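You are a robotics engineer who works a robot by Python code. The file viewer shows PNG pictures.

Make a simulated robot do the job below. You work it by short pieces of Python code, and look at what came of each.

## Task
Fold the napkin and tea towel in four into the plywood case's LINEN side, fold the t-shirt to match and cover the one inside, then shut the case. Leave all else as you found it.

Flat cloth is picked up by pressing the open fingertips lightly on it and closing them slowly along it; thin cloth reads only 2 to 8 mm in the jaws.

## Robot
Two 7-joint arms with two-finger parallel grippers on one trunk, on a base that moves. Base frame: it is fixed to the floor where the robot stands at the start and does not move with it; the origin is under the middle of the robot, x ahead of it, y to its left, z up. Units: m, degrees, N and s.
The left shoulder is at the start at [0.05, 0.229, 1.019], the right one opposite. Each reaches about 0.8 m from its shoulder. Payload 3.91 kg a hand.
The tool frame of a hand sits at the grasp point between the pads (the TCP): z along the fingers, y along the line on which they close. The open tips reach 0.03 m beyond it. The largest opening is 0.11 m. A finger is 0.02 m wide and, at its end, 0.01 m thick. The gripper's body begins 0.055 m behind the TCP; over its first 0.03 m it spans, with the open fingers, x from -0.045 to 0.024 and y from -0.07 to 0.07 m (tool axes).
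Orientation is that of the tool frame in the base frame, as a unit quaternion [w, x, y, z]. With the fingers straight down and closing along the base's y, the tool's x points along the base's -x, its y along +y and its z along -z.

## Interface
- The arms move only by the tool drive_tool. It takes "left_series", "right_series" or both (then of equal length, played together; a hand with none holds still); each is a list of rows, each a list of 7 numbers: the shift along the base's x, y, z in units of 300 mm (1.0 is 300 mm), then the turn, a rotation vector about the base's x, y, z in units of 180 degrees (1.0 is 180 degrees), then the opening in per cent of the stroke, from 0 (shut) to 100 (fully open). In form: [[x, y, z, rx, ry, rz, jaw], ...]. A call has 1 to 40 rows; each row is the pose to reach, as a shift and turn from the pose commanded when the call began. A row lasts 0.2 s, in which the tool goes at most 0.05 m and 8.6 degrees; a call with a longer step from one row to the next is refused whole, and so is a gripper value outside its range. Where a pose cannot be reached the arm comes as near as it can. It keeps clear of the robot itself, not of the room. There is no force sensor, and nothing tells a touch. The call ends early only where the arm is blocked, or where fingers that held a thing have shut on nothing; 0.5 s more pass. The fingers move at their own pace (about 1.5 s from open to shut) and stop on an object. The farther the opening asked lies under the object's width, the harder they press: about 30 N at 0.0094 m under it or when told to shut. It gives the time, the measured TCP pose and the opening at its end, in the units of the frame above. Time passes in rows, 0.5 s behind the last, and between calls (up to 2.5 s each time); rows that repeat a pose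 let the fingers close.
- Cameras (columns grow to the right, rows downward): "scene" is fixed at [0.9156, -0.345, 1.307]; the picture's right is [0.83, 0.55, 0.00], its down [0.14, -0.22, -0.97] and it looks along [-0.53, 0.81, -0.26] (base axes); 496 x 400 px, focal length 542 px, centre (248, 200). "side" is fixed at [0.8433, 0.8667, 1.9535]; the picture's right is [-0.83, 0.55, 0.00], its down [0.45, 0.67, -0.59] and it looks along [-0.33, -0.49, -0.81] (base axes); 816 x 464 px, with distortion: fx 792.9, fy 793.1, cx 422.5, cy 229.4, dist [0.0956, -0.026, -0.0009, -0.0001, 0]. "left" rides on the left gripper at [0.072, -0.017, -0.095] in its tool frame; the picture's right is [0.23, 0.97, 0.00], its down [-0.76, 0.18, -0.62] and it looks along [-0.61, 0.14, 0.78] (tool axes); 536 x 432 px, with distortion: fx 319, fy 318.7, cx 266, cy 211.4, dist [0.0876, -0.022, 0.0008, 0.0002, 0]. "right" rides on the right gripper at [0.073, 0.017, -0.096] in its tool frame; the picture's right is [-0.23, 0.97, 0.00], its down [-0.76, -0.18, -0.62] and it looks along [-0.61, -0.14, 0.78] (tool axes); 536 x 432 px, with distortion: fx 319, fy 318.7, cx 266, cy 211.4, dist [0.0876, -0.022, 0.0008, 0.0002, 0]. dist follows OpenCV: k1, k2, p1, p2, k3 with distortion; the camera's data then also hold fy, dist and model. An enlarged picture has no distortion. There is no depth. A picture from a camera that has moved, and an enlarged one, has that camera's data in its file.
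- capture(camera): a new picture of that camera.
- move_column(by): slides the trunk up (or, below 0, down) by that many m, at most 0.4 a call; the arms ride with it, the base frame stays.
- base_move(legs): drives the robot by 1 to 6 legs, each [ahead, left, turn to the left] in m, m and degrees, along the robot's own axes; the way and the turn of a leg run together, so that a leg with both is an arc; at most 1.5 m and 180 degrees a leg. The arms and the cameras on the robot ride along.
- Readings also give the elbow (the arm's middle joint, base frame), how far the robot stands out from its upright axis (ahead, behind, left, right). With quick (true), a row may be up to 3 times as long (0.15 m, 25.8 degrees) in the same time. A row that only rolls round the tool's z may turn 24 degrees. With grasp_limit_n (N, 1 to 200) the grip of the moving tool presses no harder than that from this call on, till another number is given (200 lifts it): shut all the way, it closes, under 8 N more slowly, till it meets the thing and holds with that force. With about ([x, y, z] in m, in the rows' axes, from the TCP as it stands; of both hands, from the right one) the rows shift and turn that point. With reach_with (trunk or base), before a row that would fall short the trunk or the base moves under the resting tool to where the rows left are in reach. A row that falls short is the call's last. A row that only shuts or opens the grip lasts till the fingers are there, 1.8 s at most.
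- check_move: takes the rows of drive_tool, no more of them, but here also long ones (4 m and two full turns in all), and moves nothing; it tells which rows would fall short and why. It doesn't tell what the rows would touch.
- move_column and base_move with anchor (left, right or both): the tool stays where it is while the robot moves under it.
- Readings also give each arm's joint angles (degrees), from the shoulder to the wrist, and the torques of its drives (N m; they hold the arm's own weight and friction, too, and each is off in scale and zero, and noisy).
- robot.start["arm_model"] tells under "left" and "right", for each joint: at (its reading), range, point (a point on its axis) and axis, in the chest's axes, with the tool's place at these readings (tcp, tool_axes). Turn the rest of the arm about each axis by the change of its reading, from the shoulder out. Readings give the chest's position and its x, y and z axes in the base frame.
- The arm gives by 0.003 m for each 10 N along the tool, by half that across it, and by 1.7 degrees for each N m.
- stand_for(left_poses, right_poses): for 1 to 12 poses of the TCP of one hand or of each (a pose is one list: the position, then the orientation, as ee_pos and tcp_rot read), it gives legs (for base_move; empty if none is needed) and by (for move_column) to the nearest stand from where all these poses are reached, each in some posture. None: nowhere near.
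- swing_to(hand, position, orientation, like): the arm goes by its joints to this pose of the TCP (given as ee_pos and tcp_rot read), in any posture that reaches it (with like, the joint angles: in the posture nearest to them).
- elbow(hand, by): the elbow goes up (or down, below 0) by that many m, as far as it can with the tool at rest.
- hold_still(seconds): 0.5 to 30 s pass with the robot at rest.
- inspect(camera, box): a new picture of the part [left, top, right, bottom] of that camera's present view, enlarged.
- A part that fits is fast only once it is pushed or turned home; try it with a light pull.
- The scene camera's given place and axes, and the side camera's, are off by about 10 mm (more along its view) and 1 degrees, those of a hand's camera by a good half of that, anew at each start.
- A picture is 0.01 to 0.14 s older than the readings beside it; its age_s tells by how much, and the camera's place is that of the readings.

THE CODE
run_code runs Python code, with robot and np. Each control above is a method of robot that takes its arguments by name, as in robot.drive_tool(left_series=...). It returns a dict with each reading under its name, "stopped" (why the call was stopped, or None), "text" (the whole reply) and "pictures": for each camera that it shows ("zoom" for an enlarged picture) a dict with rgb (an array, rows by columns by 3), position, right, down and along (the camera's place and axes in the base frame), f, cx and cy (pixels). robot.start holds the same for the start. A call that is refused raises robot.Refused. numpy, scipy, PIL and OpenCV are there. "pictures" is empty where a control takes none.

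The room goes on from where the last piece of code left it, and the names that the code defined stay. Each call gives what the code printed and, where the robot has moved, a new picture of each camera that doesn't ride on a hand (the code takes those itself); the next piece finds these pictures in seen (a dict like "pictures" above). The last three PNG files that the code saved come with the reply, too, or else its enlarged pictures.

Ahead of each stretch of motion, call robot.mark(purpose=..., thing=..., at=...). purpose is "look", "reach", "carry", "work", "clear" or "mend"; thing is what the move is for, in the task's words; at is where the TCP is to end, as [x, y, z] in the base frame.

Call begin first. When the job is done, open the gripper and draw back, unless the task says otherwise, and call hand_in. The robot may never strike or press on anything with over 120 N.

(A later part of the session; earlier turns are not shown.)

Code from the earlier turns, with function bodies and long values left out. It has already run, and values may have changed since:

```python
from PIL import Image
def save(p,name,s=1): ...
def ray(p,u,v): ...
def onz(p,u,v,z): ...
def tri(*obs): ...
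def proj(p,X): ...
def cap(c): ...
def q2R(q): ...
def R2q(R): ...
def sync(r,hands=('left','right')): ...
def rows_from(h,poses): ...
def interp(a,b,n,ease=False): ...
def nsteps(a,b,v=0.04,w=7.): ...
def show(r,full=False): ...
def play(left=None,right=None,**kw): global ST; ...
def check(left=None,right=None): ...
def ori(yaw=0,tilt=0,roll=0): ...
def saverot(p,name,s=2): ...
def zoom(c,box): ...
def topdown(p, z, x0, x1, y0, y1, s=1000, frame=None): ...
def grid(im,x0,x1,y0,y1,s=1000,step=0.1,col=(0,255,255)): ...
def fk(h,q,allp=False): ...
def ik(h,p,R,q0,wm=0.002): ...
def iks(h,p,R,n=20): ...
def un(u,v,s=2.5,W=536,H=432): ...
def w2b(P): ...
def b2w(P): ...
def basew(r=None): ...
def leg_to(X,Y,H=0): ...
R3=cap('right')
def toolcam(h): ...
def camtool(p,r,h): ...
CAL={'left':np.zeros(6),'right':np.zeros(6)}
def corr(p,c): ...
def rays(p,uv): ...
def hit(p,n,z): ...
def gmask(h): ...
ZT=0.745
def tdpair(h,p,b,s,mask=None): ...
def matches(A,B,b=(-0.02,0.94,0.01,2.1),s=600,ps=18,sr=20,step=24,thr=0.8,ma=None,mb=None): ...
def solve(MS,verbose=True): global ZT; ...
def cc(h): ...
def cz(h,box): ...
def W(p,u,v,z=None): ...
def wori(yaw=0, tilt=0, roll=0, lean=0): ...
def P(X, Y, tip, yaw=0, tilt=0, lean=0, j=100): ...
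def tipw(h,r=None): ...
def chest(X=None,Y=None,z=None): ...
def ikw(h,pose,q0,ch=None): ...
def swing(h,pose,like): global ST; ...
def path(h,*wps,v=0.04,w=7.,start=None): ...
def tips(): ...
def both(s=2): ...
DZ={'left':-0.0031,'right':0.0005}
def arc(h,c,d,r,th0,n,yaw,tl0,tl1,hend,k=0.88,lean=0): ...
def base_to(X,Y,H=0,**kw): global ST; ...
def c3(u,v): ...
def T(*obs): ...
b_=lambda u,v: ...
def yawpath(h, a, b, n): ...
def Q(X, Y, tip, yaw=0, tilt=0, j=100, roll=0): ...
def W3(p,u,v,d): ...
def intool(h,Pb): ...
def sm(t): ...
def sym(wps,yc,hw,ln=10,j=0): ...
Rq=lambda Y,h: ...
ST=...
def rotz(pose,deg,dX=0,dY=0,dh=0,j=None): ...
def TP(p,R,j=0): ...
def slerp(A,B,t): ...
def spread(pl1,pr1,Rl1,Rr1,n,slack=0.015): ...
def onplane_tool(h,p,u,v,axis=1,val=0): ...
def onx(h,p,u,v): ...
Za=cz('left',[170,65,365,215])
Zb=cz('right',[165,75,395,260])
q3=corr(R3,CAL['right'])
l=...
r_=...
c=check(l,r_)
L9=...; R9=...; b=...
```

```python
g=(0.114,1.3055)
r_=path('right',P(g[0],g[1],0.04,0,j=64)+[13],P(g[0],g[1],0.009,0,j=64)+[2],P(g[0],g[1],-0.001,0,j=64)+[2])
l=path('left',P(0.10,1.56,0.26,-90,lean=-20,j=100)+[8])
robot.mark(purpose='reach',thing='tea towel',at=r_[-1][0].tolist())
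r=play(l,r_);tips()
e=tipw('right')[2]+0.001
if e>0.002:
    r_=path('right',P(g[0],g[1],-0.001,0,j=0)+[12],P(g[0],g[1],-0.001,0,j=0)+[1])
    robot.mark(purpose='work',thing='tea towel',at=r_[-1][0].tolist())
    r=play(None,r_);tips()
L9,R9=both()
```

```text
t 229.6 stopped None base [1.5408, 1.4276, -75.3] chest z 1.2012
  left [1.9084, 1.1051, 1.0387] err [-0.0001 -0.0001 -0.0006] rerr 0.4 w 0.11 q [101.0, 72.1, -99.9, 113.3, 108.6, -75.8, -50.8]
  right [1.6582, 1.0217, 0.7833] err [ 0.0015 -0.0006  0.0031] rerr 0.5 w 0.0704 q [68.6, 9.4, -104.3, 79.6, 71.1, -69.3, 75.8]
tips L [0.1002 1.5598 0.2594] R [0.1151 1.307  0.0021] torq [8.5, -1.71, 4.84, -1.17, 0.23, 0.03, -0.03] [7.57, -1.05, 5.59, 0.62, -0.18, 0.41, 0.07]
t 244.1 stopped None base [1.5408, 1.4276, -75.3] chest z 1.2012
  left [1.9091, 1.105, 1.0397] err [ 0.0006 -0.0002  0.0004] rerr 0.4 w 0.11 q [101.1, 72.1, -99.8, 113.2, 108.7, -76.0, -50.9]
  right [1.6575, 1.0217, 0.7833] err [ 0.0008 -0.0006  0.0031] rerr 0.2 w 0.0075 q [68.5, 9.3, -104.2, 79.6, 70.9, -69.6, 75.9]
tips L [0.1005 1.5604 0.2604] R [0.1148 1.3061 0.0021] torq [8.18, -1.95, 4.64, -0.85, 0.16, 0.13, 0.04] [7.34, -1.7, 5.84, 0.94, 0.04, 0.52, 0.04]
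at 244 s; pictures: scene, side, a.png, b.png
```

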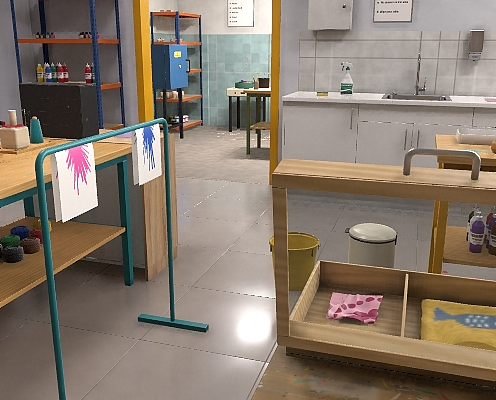

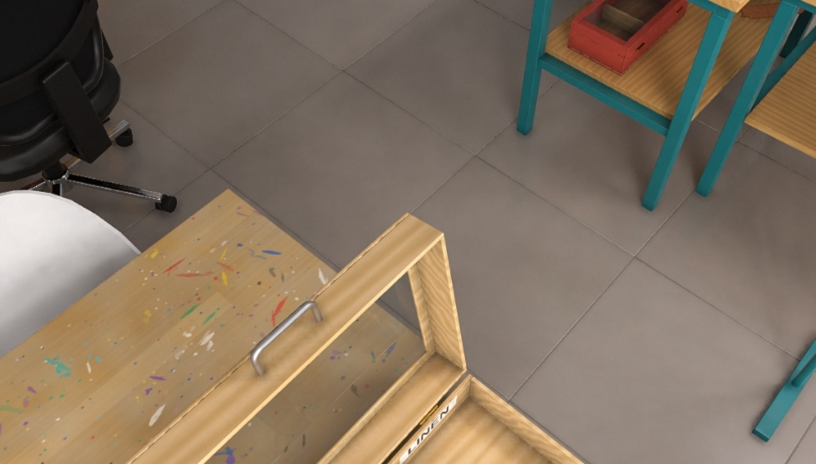

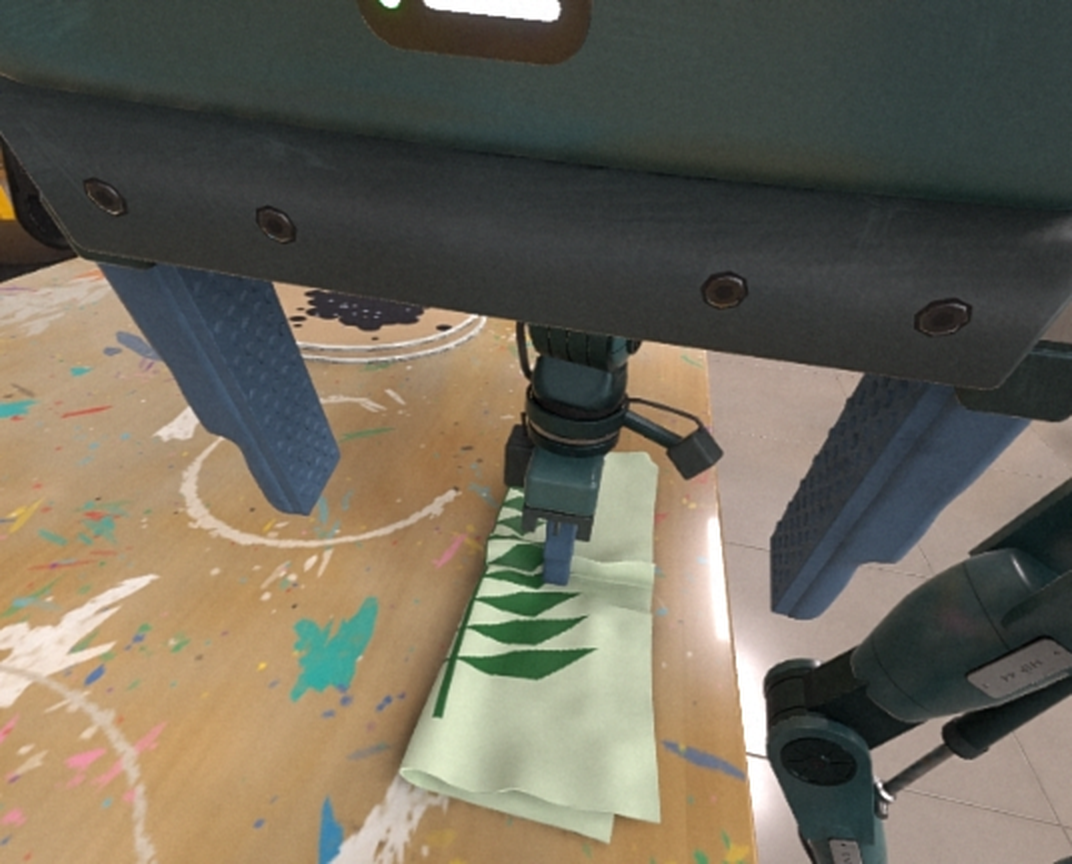

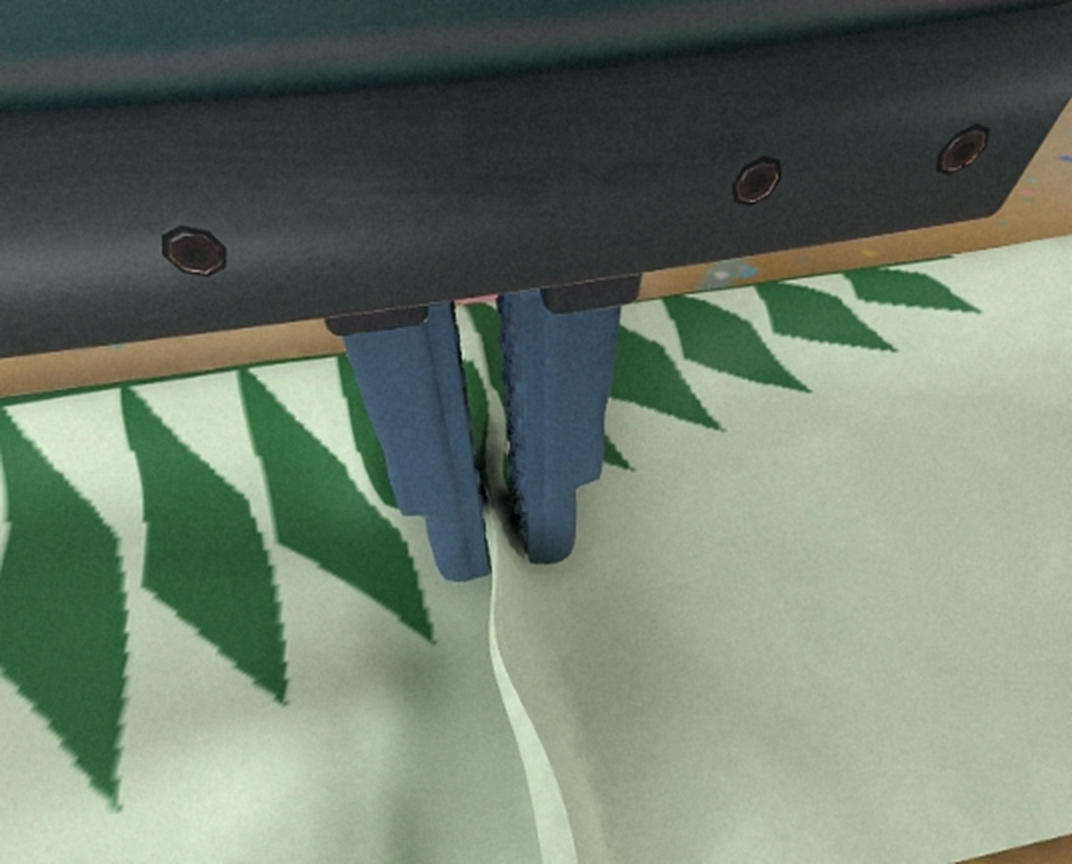

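```python
print(basew()); print(tips())
both()
```

```text
[-0.3075  1.2999 -0.5   ]
tips L [0.1005 1.5604 0.2604] R [0.1148 1.3061 0.0021] torq [8.18, -1.95, 4.64, -0.85, 0.16, 0.13, 0.04] [7.34, -1.7, 5.84, 0.94, 0.04, 0.52, 0.04]
None
at 244 s; pictures: a.png, b.png
```

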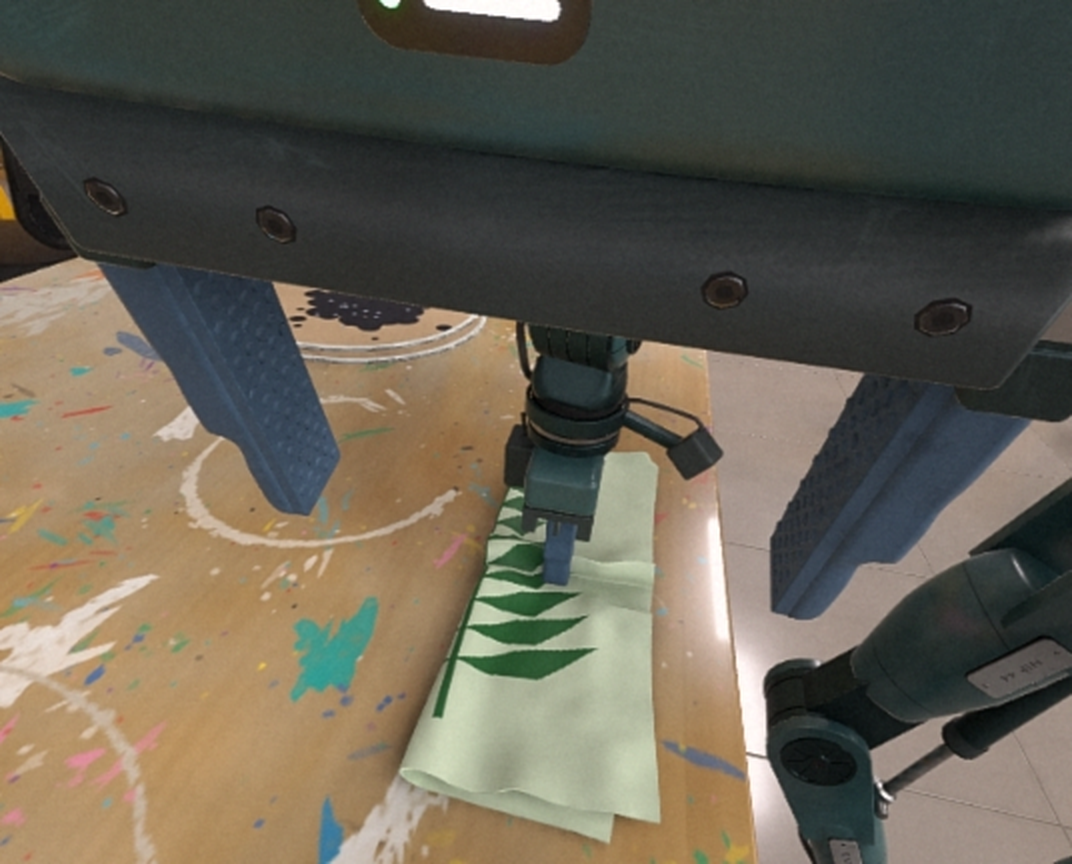

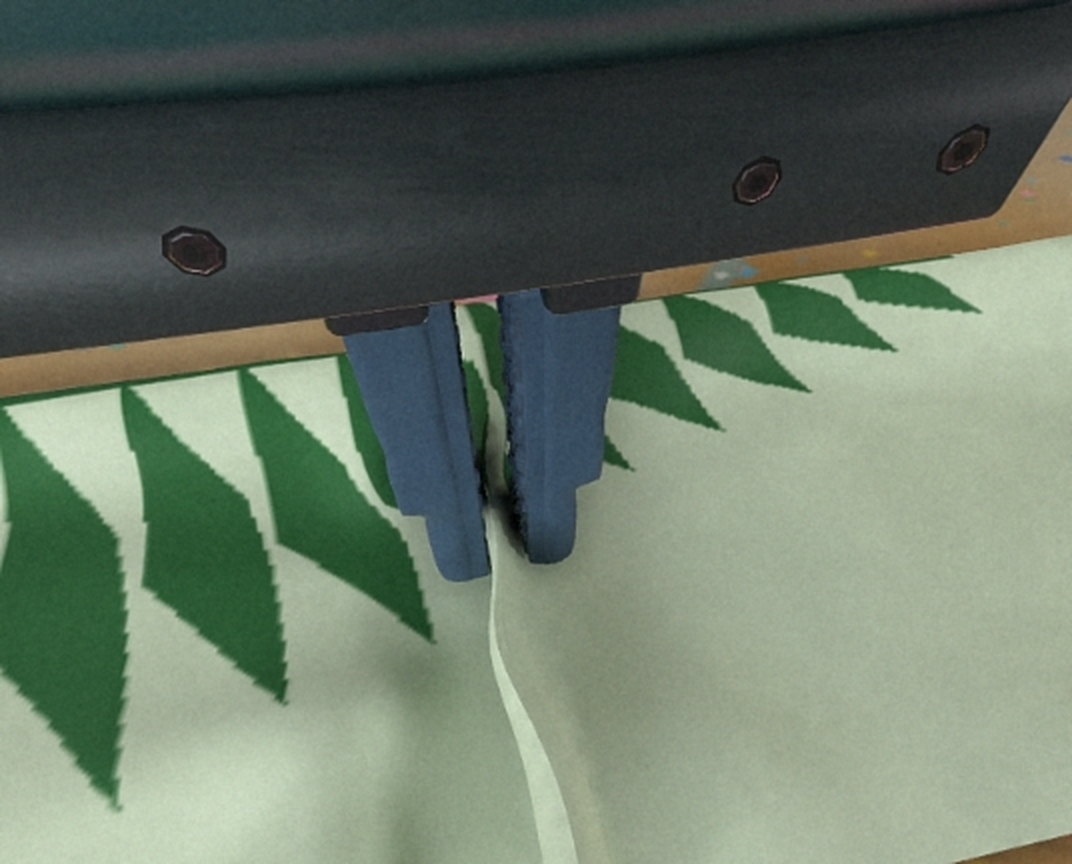

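```python
robot.mark(purpose='work',thing='tea towel',at=list(w2b([0.114,1.3055,ZT+0.27])))
rp=path('right',P(0.114,1.3055,0.05,j=0)+[3],P(0.114,1.3055,0.24,j=0)+[7])
print(check(None,rp)['text'][:200])
play(None,rp); tips()
a,b=both()
```

```text
every row is in reach
every row is in reach
t 246.7 stopped None base [1.5408, 1.4276, -75.3] chest z 1.2024
  left [1.9093, 1.1046, 1.0394] err [ 0.0008 -0.0006  0.0001] rerr 0.4 w 0.11 q [101.0, 72.1, -100.0, 113.2, 108.6, -75.7, -51.0]
  right [1.6571, 1.0223, 1.0216] err [0.0004 0.     0.0004] rerr 0.4 w 0.0031 q [90.7, 14.4, -89.2, 96.0, 90.6, -91.0, 80.8]
tips L [0.1009 1.5605 0.2601] R [0.1142 1.3058 0.2404] torq [7.9, -1.97, 4.49, -0.77, 0.14, 0.15, 0.04] [9.45, -0.47, 9.3, -0.42, -0.07, 0.11, 0.04]
at 247 s; pictures: scene, side, a.png, b.png
```

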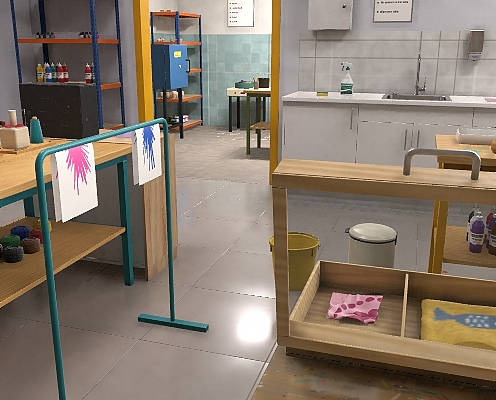

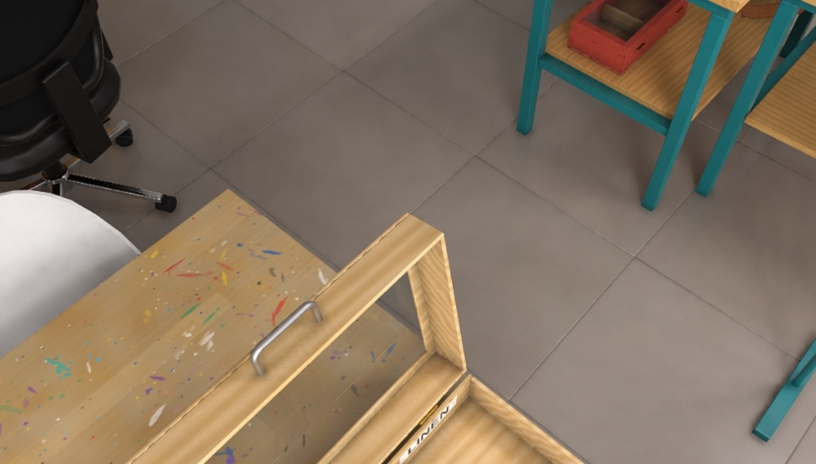

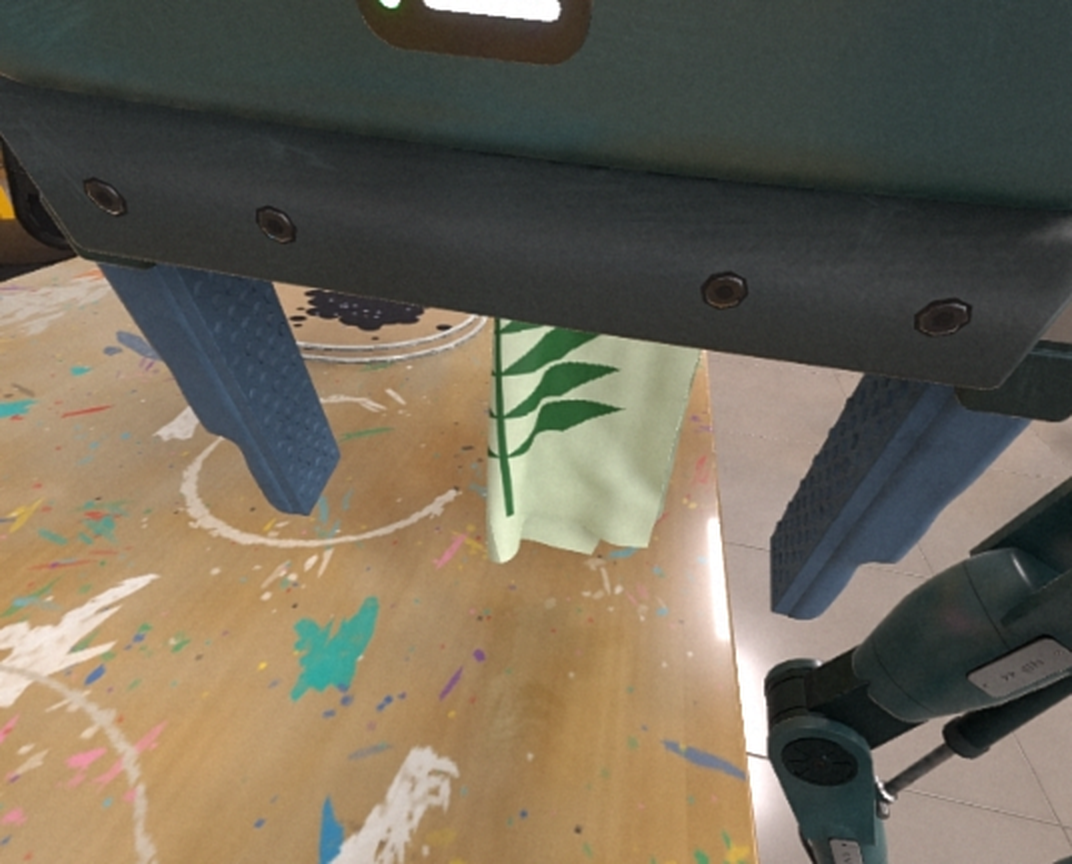

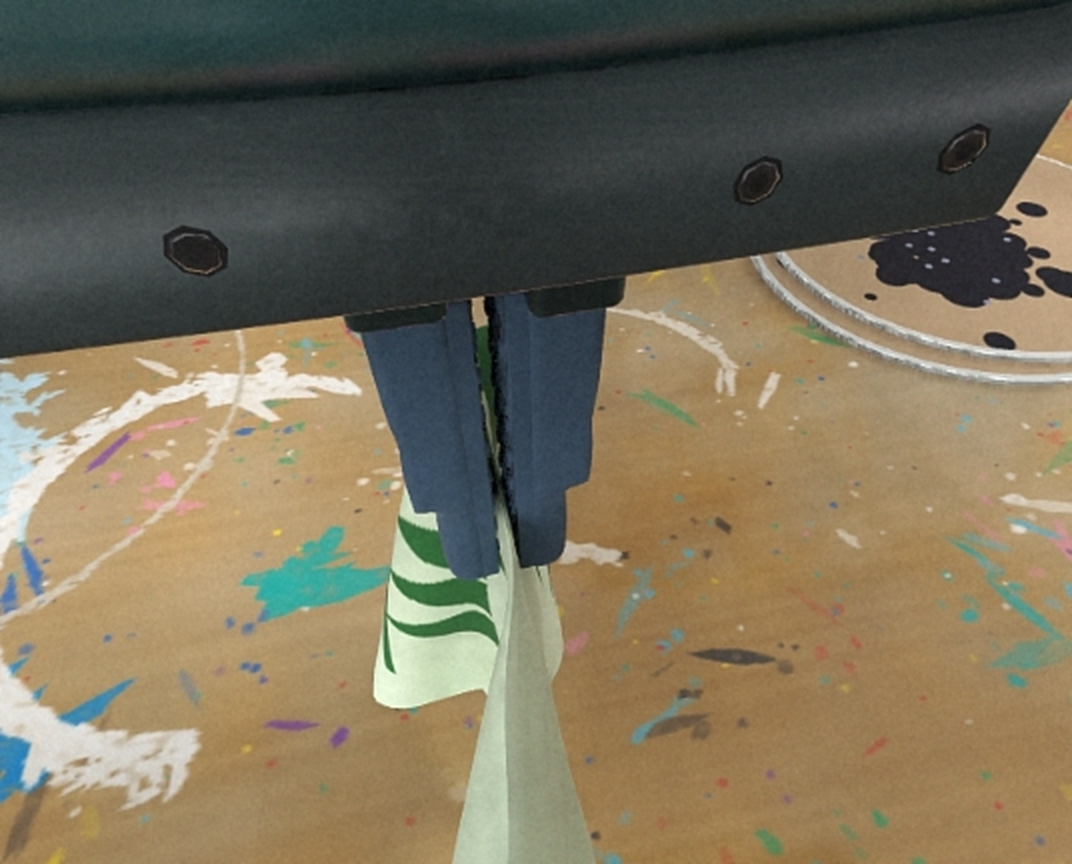

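```python
u0,v0=un(760,290,2);u1,v1=un(440,610,2)
print(u0,v0,u1,v1)
z=cz('left',[min(u0,u1),min(v0,v1),max(u0,u1),max(v0,v1)]);saverot(z,'a.png',2)
u0,v0=un(700,460,2);u1,v1=un(300,862,2)
z2=cz('right',[min(u0,u1),min(v0,v1),max(u0,u1),max(v0,v1)]);saverot(z2,'b.png',2)
print(z['rgb'].shape)
```

```text
155.5 286.5 315.5 126.5
(434, 536, 3)
at 249 s; pictures: a.png, b.png
```

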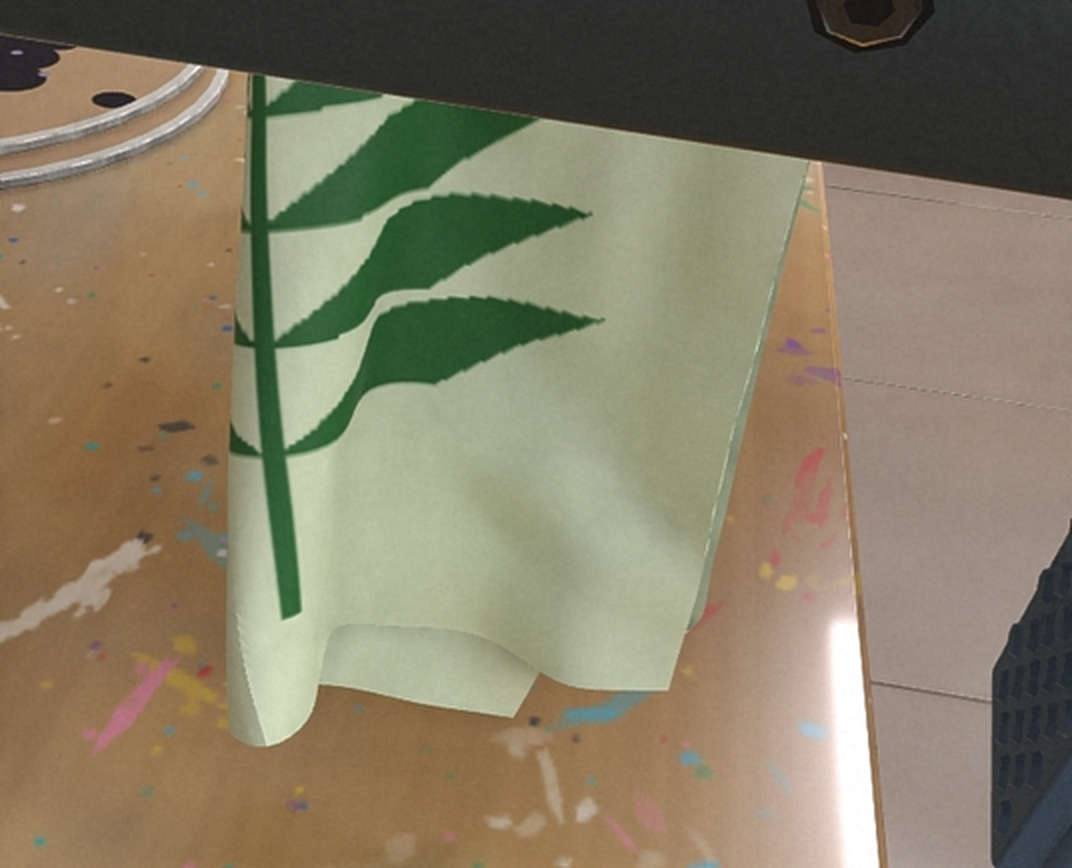

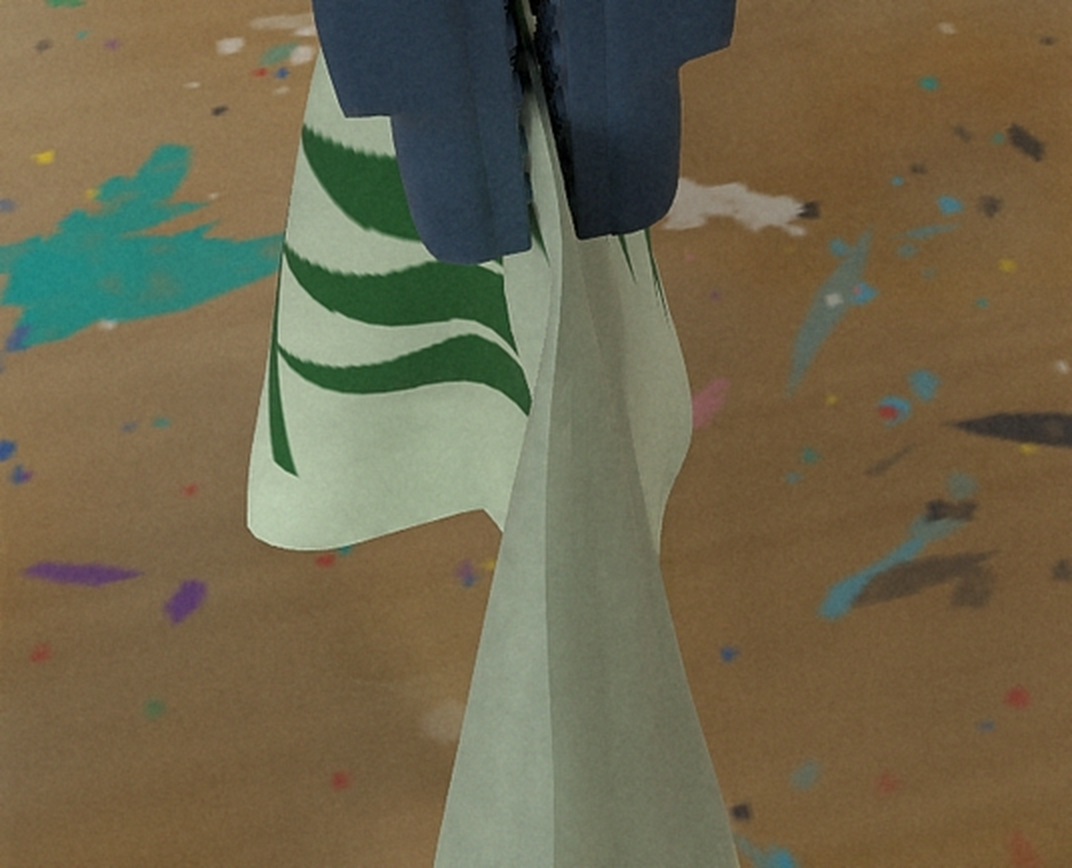

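```python
def unz(p,u,v,s=2):
    H,Wd=p['rgb'].shape[:2]; return (Wd-1-(u+0.5)/s+0.5, H-1-(v+0.5)/s+0.5)
print(unz(a,760,290),un(760,290,2))
for n,(p1,p2) in dict(stem=((290,617),(290,474)),fold=((262,745),(255,535)),leaf1=((283,452),(281,345)),leaf2=((273,345),(286,245))).items():
    print(n,T((z,*unz(z,*p1)),(z2,*unz(z2,*p2))))
# bottom corners assuming plane Y
def onY(p,u,v,Y):
    c=b2w(np.array(p['position'])); q=W(p,u,v); d=q-c; t=(Y-c[1])/d[1]; return np.round(c+t*d-[0,0,ZT],4)
for n,uv in dict(outer=(668,689),inner=(513,717),back=(690,630),top=(810,160)).items():
    print(n,[onY(z,*unz(z,*uv),Y) for Y in (1.29,1.31,1.33)])
```

```text
(155.25, 286.25) (155.5, 286.5)
stem (array([0.1493, 1.356 , 0.091 ]), np.float64(0.0036))
fold (array([0.151 , 1.3689, 0.0598]), np.float64(0.0044))
leaf1 (array([0.1549, 1.3492, 0.1339]), np.float64(0.0032))
leaf2 (array([0.1599, 1.3435, 0.1586]), np.float64(0.0032))
outer [array([0.0565, 1.29  , 0.0378]), array([0.0577, 1.31  , 0.0542]), array([0.0589, 1.33  , 0.0707])]
inner [array([0.0988, 1.29  , 0.0166]), array([0.0979, 1.31  , 0.0342]), array([0.0969, 1.33  , 0.0517])]
back [array([0.0538, 1.29  , 0.0599]), array([0.0552, 1.31  , 0.0752]), array([0.0565, 1.33  , 0.0906])]
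top [array([0.0485, 1.29  , 0.2018]), array([0.0502, 1.31  , 0.2099]), array([0.0518, 1.33  , 0.218 ])]
at 249 s; pictures: none, as the robot has not moved
```

```python
rp=yawpath('right',(0.114,1.3055,0.24,0,0,0,0),(0.02,1.073,0.30,90,0,0,0),15)
lp=yawpath('left',(0.10,1.56,0.26,-90,0,-20,100),(0.04,1.34,0.25,-90,0,-32,100),15)
print(check(lp,rp)['text'][:600])
print([ (j['range']) for j in robot.start['arm_model']['right']['joints']] if 'joints' in robot.start['arm_model']['right'] else robot.start['arm_model']['right'].keys())
```

```text
every row is in reach
every row is in reach
dict_keys(['at', 'range', 'point', 'axis', 'slides', 'tcp', 'tool_axes'])
at 249 s; pictures: scene, side
```

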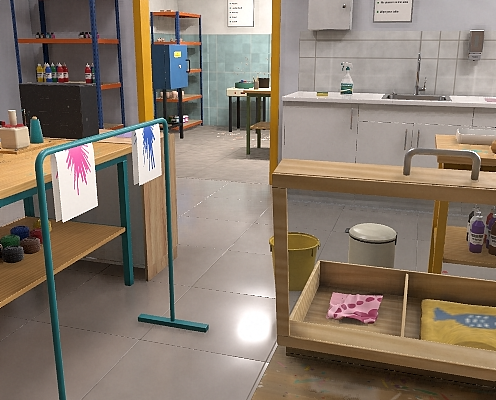

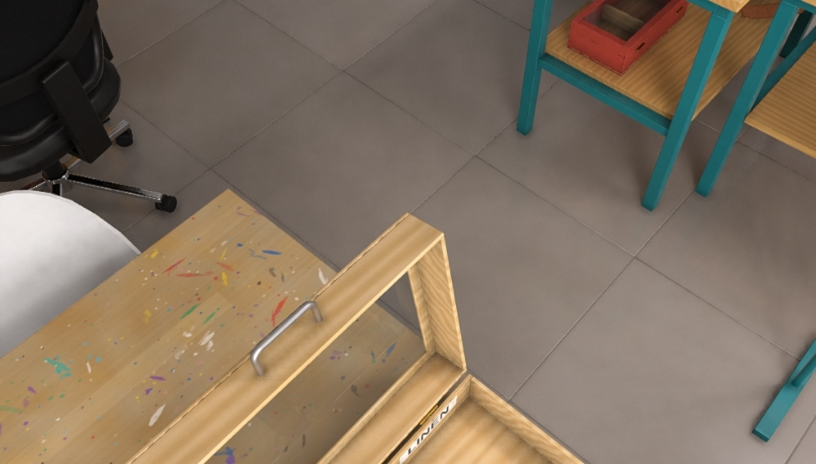

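```python
robot.mark(purpose='carry',thing='tea towel',at=list(w2b([0.02,0.133,ZT+0.33])))
play(lp,rp); tips()
a,b=both()
```

```text
t 252.2 stopped None base [1.5408, 1.4276, -75.3] chest z 1.2012
  left [1.6864, 1.1065, 1.0266] err [ 0.0004 -0.0004  0.    ] rerr 0.4 w 0.11 q [95.6, 48.1, -99.0, 128.1, 96.1, -52.6, -12.0]
  right [1.4079, 1.0523, 1.0811] err [ 0.0002  0.0003 -0.0001] rerr 0.3 w 0.0031 q [93.4, 63.1, -78.0, 131.7, 101.4, -100.2, -20.5]
tips L [0.0407 1.3404 0.2499] R [0.0197 1.0733 0.2999] torq [8.74, -0.88, 4.44, -0.72, 0.08, 0.37, -0.03] [6.43, -0.74, 7.22, -1.68, -0.01, -0.16, 0.04]
at 252 s; pictures: scene, side, a.png, b.png
```

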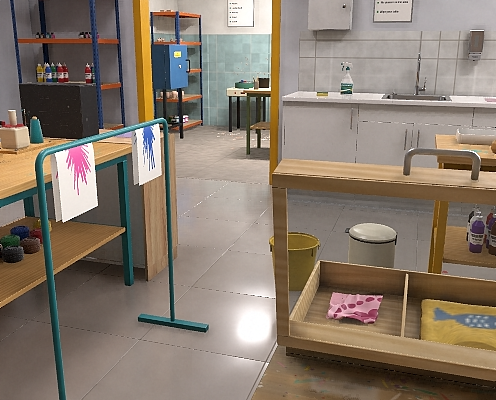

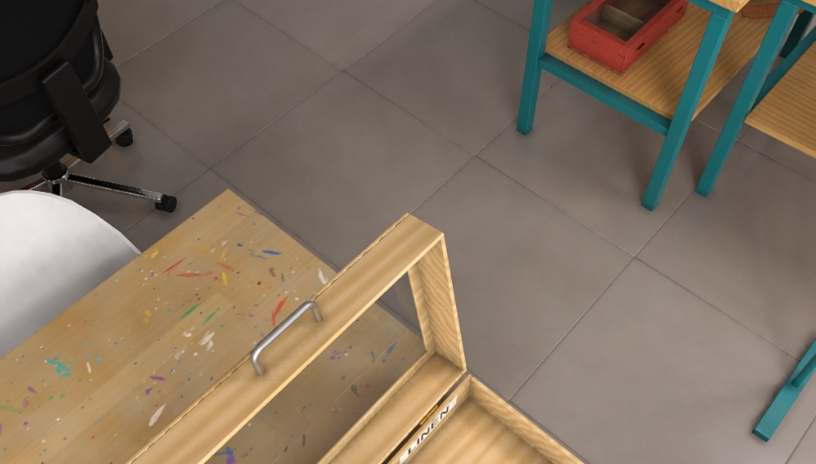

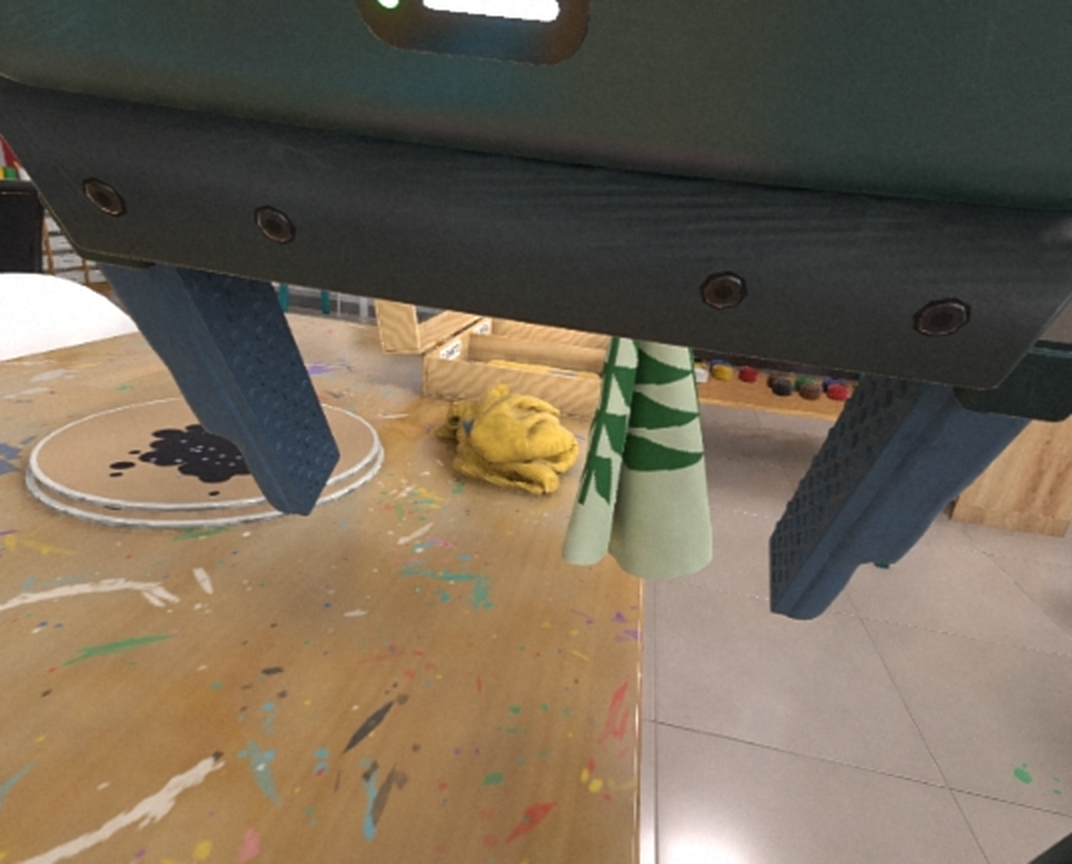

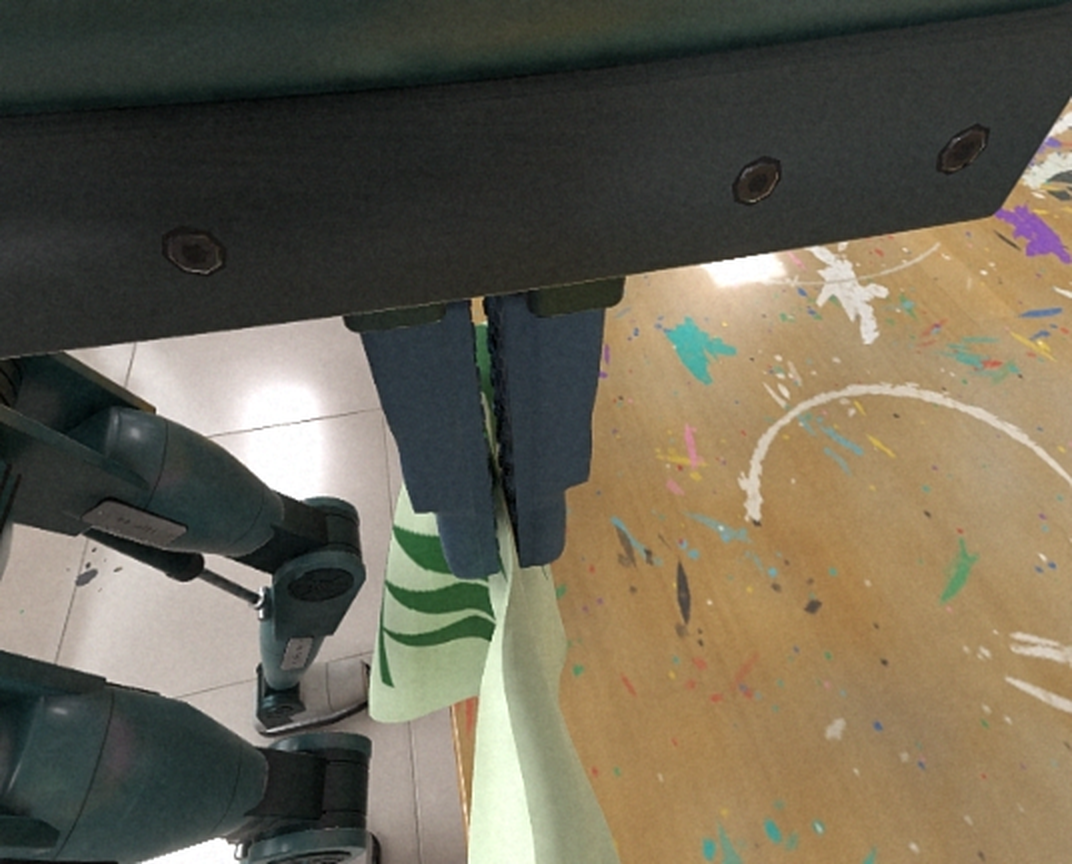

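```python
base_to(-0.30,0.36,0); tips()
a,b=both()
zs=zoom('scene',[270,180,430,350]); save(zs,'c.png') 
```

```text
base [-0.3003  0.3804 -0.5   ] None []
tips L [0.0436 0.4188 0.2499] R [0.0227 0.1516 0.2999] torq [9.23, -0.74, 4.2, -0.55, 0.0, 0.41, 0.05] [5.89, -0.48, 7.56, -1.33, 0.0, 0.04, 0.02]
at 263 s; pictures: scene, side, a.png, b.png, c.png
```

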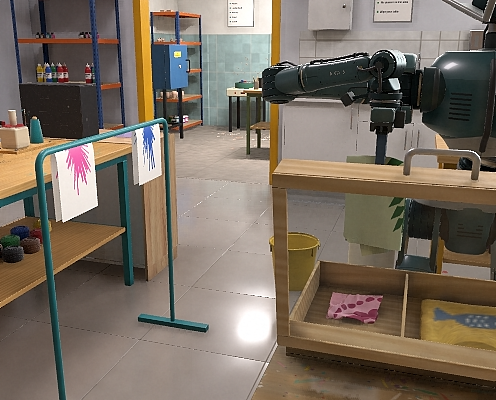

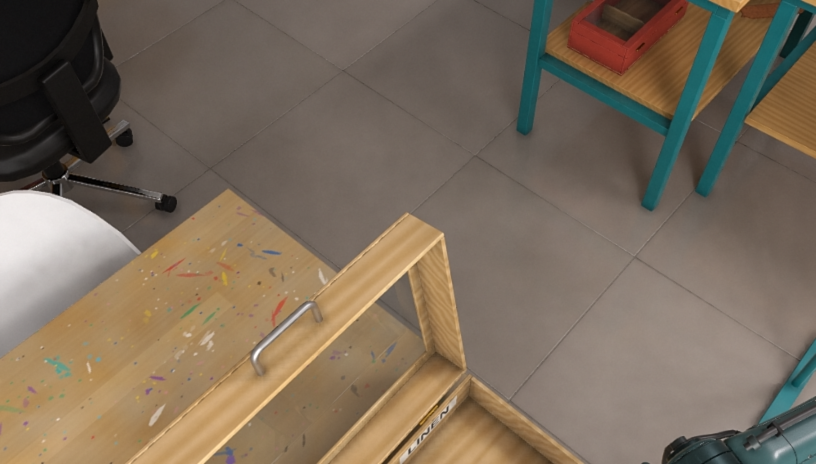

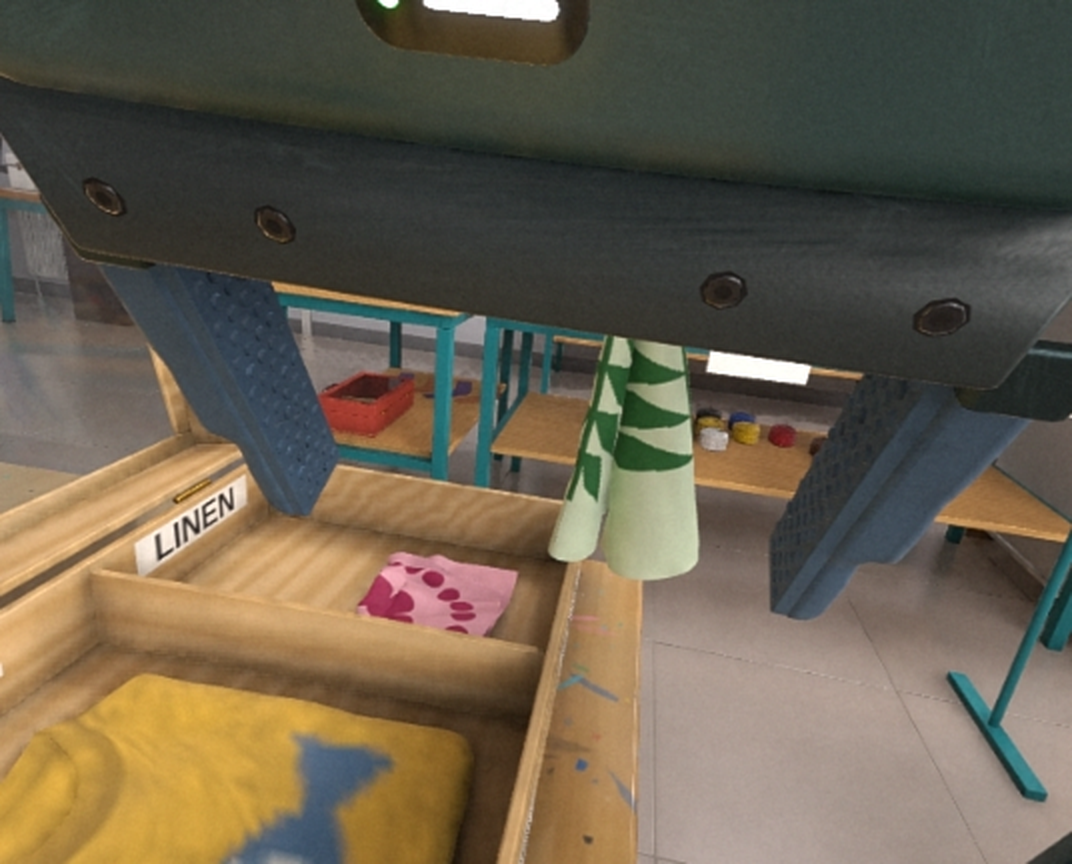

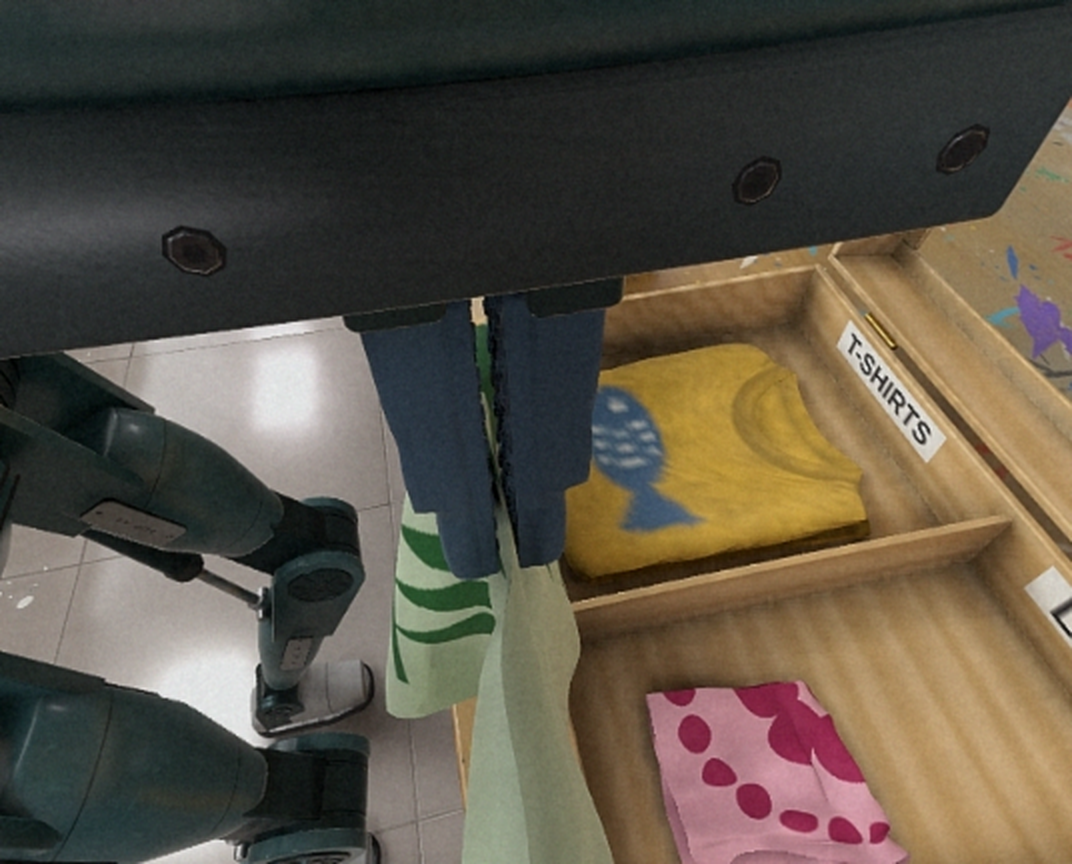

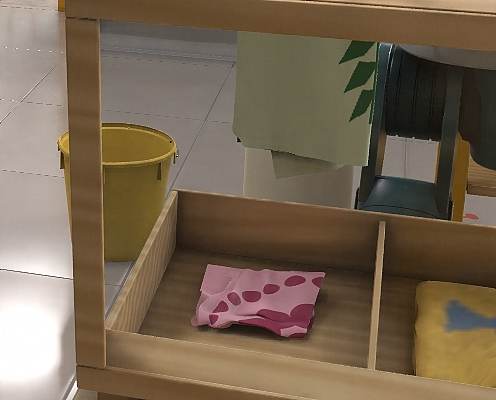

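```python
zt=zoom('scene',[325,140,425,290]); save(zt,'c.png')
print(zt['rgb'].shape)
# divider and walls from the hand cameras
print('div front', W(b,*un(575,606,2),0.812), W(a,*un(540,650,2),0.812))
print('div back', W(b,*un(1010,520,2),0.812), W(a,*un(92,572,2),0.812))
print('napkin', W(b,*un(648,694,2),0.762), W(a,*un(517,572,2),0.762))
print(T((b,*un(1010,520,2)),(a,*un(92,572,2))))
def onX(p,u,v,X):
    c=b2w(np.array(p['position'])); q=W(p,u,v,0.3); d=q-c; t=(X-c[0])/d[0]; return np.round(c+t*d-[0,0,ZT],4)
for n,uv in dict(bl=(243,147),br=(368,166),low=(272,180),tl=(237,35),tr=(378,45),lb=(233,132)).items():
    print(n,[onX(zs,*uv,X) for X in (0.02,0.06)])
print('wall corners',[onX(zs,*uv,0.054) for uv in ((177,191),(382,223))])
```

```text
(400, 496, 3)
div front [0.0706 0.2338 0.812 ] [0.0594 0.2255 0.812 ]
div back [0.3568 0.2322 0.812 ] [0.3572 0.2404 0.812 ]
napkin [0.1077 0.1896 0.762 ] [0.1068 0.0656 0.762 ]
(array([0.3626, 0.2348, 0.0557]), np.float64(0.0007))
bl [array([0.02  , 0.0767, 0.1271]), array([0.06  , 0.0818, 0.1412])]
br [array([0.02  , 0.198 , 0.1211]), array([0.06  , 0.1991, 0.1353])]
low [array([0.02  , 0.1071, 0.0956]), array([0.06  , 0.1111, 0.1107])]
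tl [array([0.02  , 0.0654, 0.2419]), array([0.06  , 0.0708, 0.2522])]
tr [array([0.02  , 0.1985, 0.243 ]), array([0.06  , 0.1996, 0.2532])]
lb [array([0.02  , 0.0661, 0.1418]), array([0.06  , 0.0715, 0.1554])]
wall corners [array([0.054 , 0.018 , 0.0856]), array([0.054 , 0.2158, 0.0775])]
at 263 s; pictures: c.png
```

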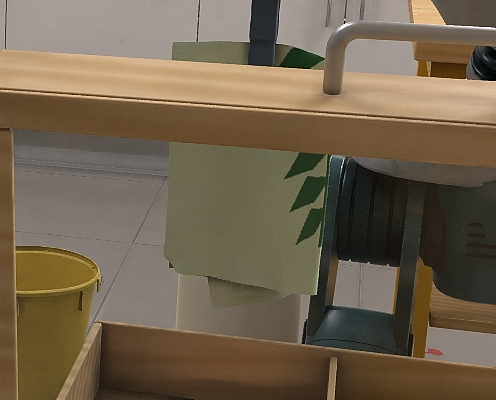

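```python
from scipy.interpolate import CubicSpline
def spl(pts,n):
    # pts: rows (X,Y,tip,yaw,tilt,lean,j); smooth path with even spacing
    pts=np.array(pts,float); d=np.r_[0,np.cumsum(np.linalg.norm(np.diff(pts[:,:3],axis=0),axis=1)+1e-3*np.abs(np.diff(pts[:,3:6],axis=0)).max(1)*2)]
    from scipy.interpolate import PchipInterpolator
    f=PchipInterpolator(d,pts); return [P(*f(s)[:6],j=float(np.clip(f(s)[6],0,100))) for s in np.linspace(0,d[-1],n+1)[1:]]
yc=0.131
pts=[(0.0227,0.1516,0.30,90,0,0,0),(-0.012,yc+0.005,0.262,90,0,0,0),(-0.005,yc,0.225,90,0,0,0),(0.09,yc,0.19,90,0,0,0),(0.16,yc,0.14,90,0,0,0),(0.205,yc,0.085,90,0,0,0),(0.24,yc,0.048,90,-5,0,0),(0.265,yc,0.026,90,-10,0,0)]
rp=spl(pts,22)
lp=yawpath('left',(0.0436,0.4188,0.25,-90,0,-32,100),(0.13,0.40,0.25,-90,0,-20,100),14)
print(check(lp,rp)['text'][:900])
print({k:v for k,v in ST.items() if k not in('pictures','text')}.keys())
print(ST['text'])
```

```text
every row is in reach
every row is in reach
dict_keys(['stopped', 'clock', 'left_ee_pos', 'left_tcp_rot', 'left_width', 'left_joint angles', 'left_joint torques', 'left_elbow', 'right_ee_pos', 'right_tcp_rot', 'right_width', 'right_joint angles', 'right_joint torques', 'right_elbow', 'trunk travel left (down, up)', 'robot x, y, heading', 'stands out', 'chest position', 'chest axes'])
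clock: 262.6
left_ee_pos: [0.7978, 0.862, 1.0266]
left_tcp_rot: [0.038, 0.953, 0.128, -0.271]
left_width: 0.11
left_joint angles: [95.6, 48.1, -99.0, 128.1, 96.2, -52.6, -12.1]
left_joint torques: [9.23, -0.74, 4.2, -0.55, 0.0, 0.41, 0.05]
left_elbow: [1.1571, 1.0332, 1.2199]
right_ee_pos: [0.5193, 0.8078, 1.0811]
right_tcp_rot: [0.0, -0.129, 0.992, 0.001]
right_width: 0.0031
right_joint angles: [93.4, 63.0, -78.1, 131.6, 101.3, -100.2, -20.4]
right_joint torques: [5.89, -0.48, 7.56, -1.33, 0.0, 0.04, 0.02]
right_elbow: [0.2289, 0.8559, 1.2149]
trunk travel left (down, up): [-0.421, 0.082]
robot x, y, heading: [0.6554, 1.1795, -75.3]
stands out: [0.42, 0.3, 0.51, 0.56]
chest position: [0.6555, 1.1821, 1.2013]
chest axes: [[0.2529, -0.9675, 0.0001], [0.9675, 0.2529, 0.0005], [-0.0005, 0.0, 1.0]]
at 263 s; pictures: scene, side
```

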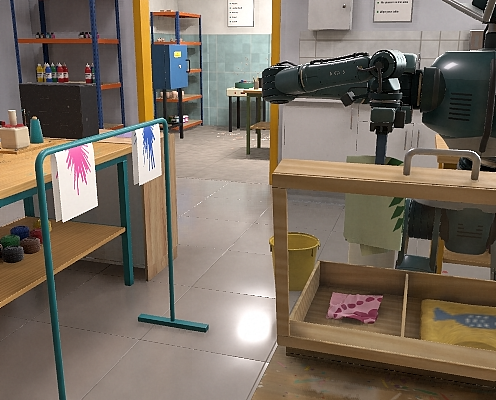

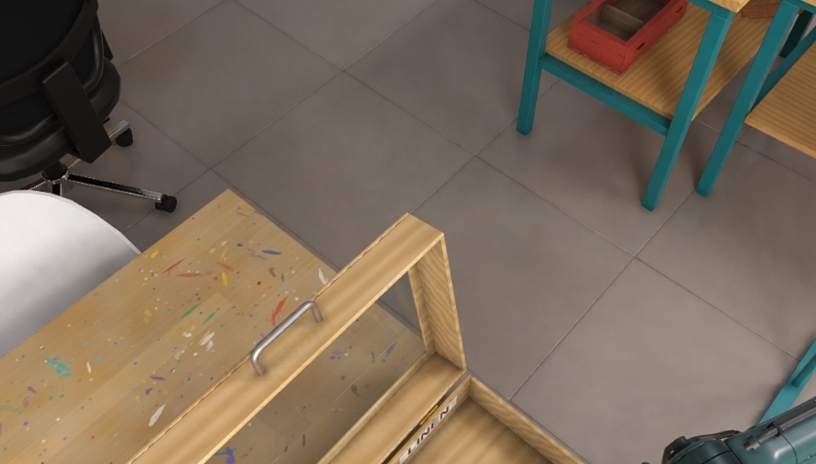

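```python
pts=[(0.0227,0.1516,0.30,90,0,0,0),(-0.012,yc+0.005,0.262,90,0,0,0),(-0.005,yc,0.225,90,0,0,0),(0.09,yc,0.185,90,0,0,0),(0.15,yc,0.135,90,0,0,0),(0.185,yc,0.095,90,0,0,0)]
rp=spl(pts,16)
robot.mark(purpose='carry',thing='tea towel',at=list(w2b([0.265,yc,ZT+0.056])))
play(lp,rp); tips()
a,b=both()
zs=zoom('scene',[290,230,420,345]); save(zs,'c.png')
```

```text
t 266.9 stopped None base [0.6555, 1.1795, -75.3] chest z 1.2016
  left [0.7976, 0.7719, 1.0292] err [ 0.0006 -0.0002 -0.0001] rerr 0.3 w 0.11 q [98.2, 31.9, -98.9, 104.7, 102.4, -64.8, -19.1]
  right [0.5421, 0.6459, 0.8759] err [ 0.0002  0.0001 -0.0003] rerr 0.3 w 0.0031 q [72.5, 46.1, -89.4, 89.6, 78.0, -77.9, -45.9]
tips L [0.1303 0.4004 0.2499] R [0.1849 0.1313 0.0947] torq [11.87, 0.09, 4.87, -0.92, 0.0, 0.24, 0.0] [9.44, 2.24, 8.76, 1.02, -0.16, 0.17, 0.05]
at 268 s; pictures: scene, side, a.png, b.png, c.png
```

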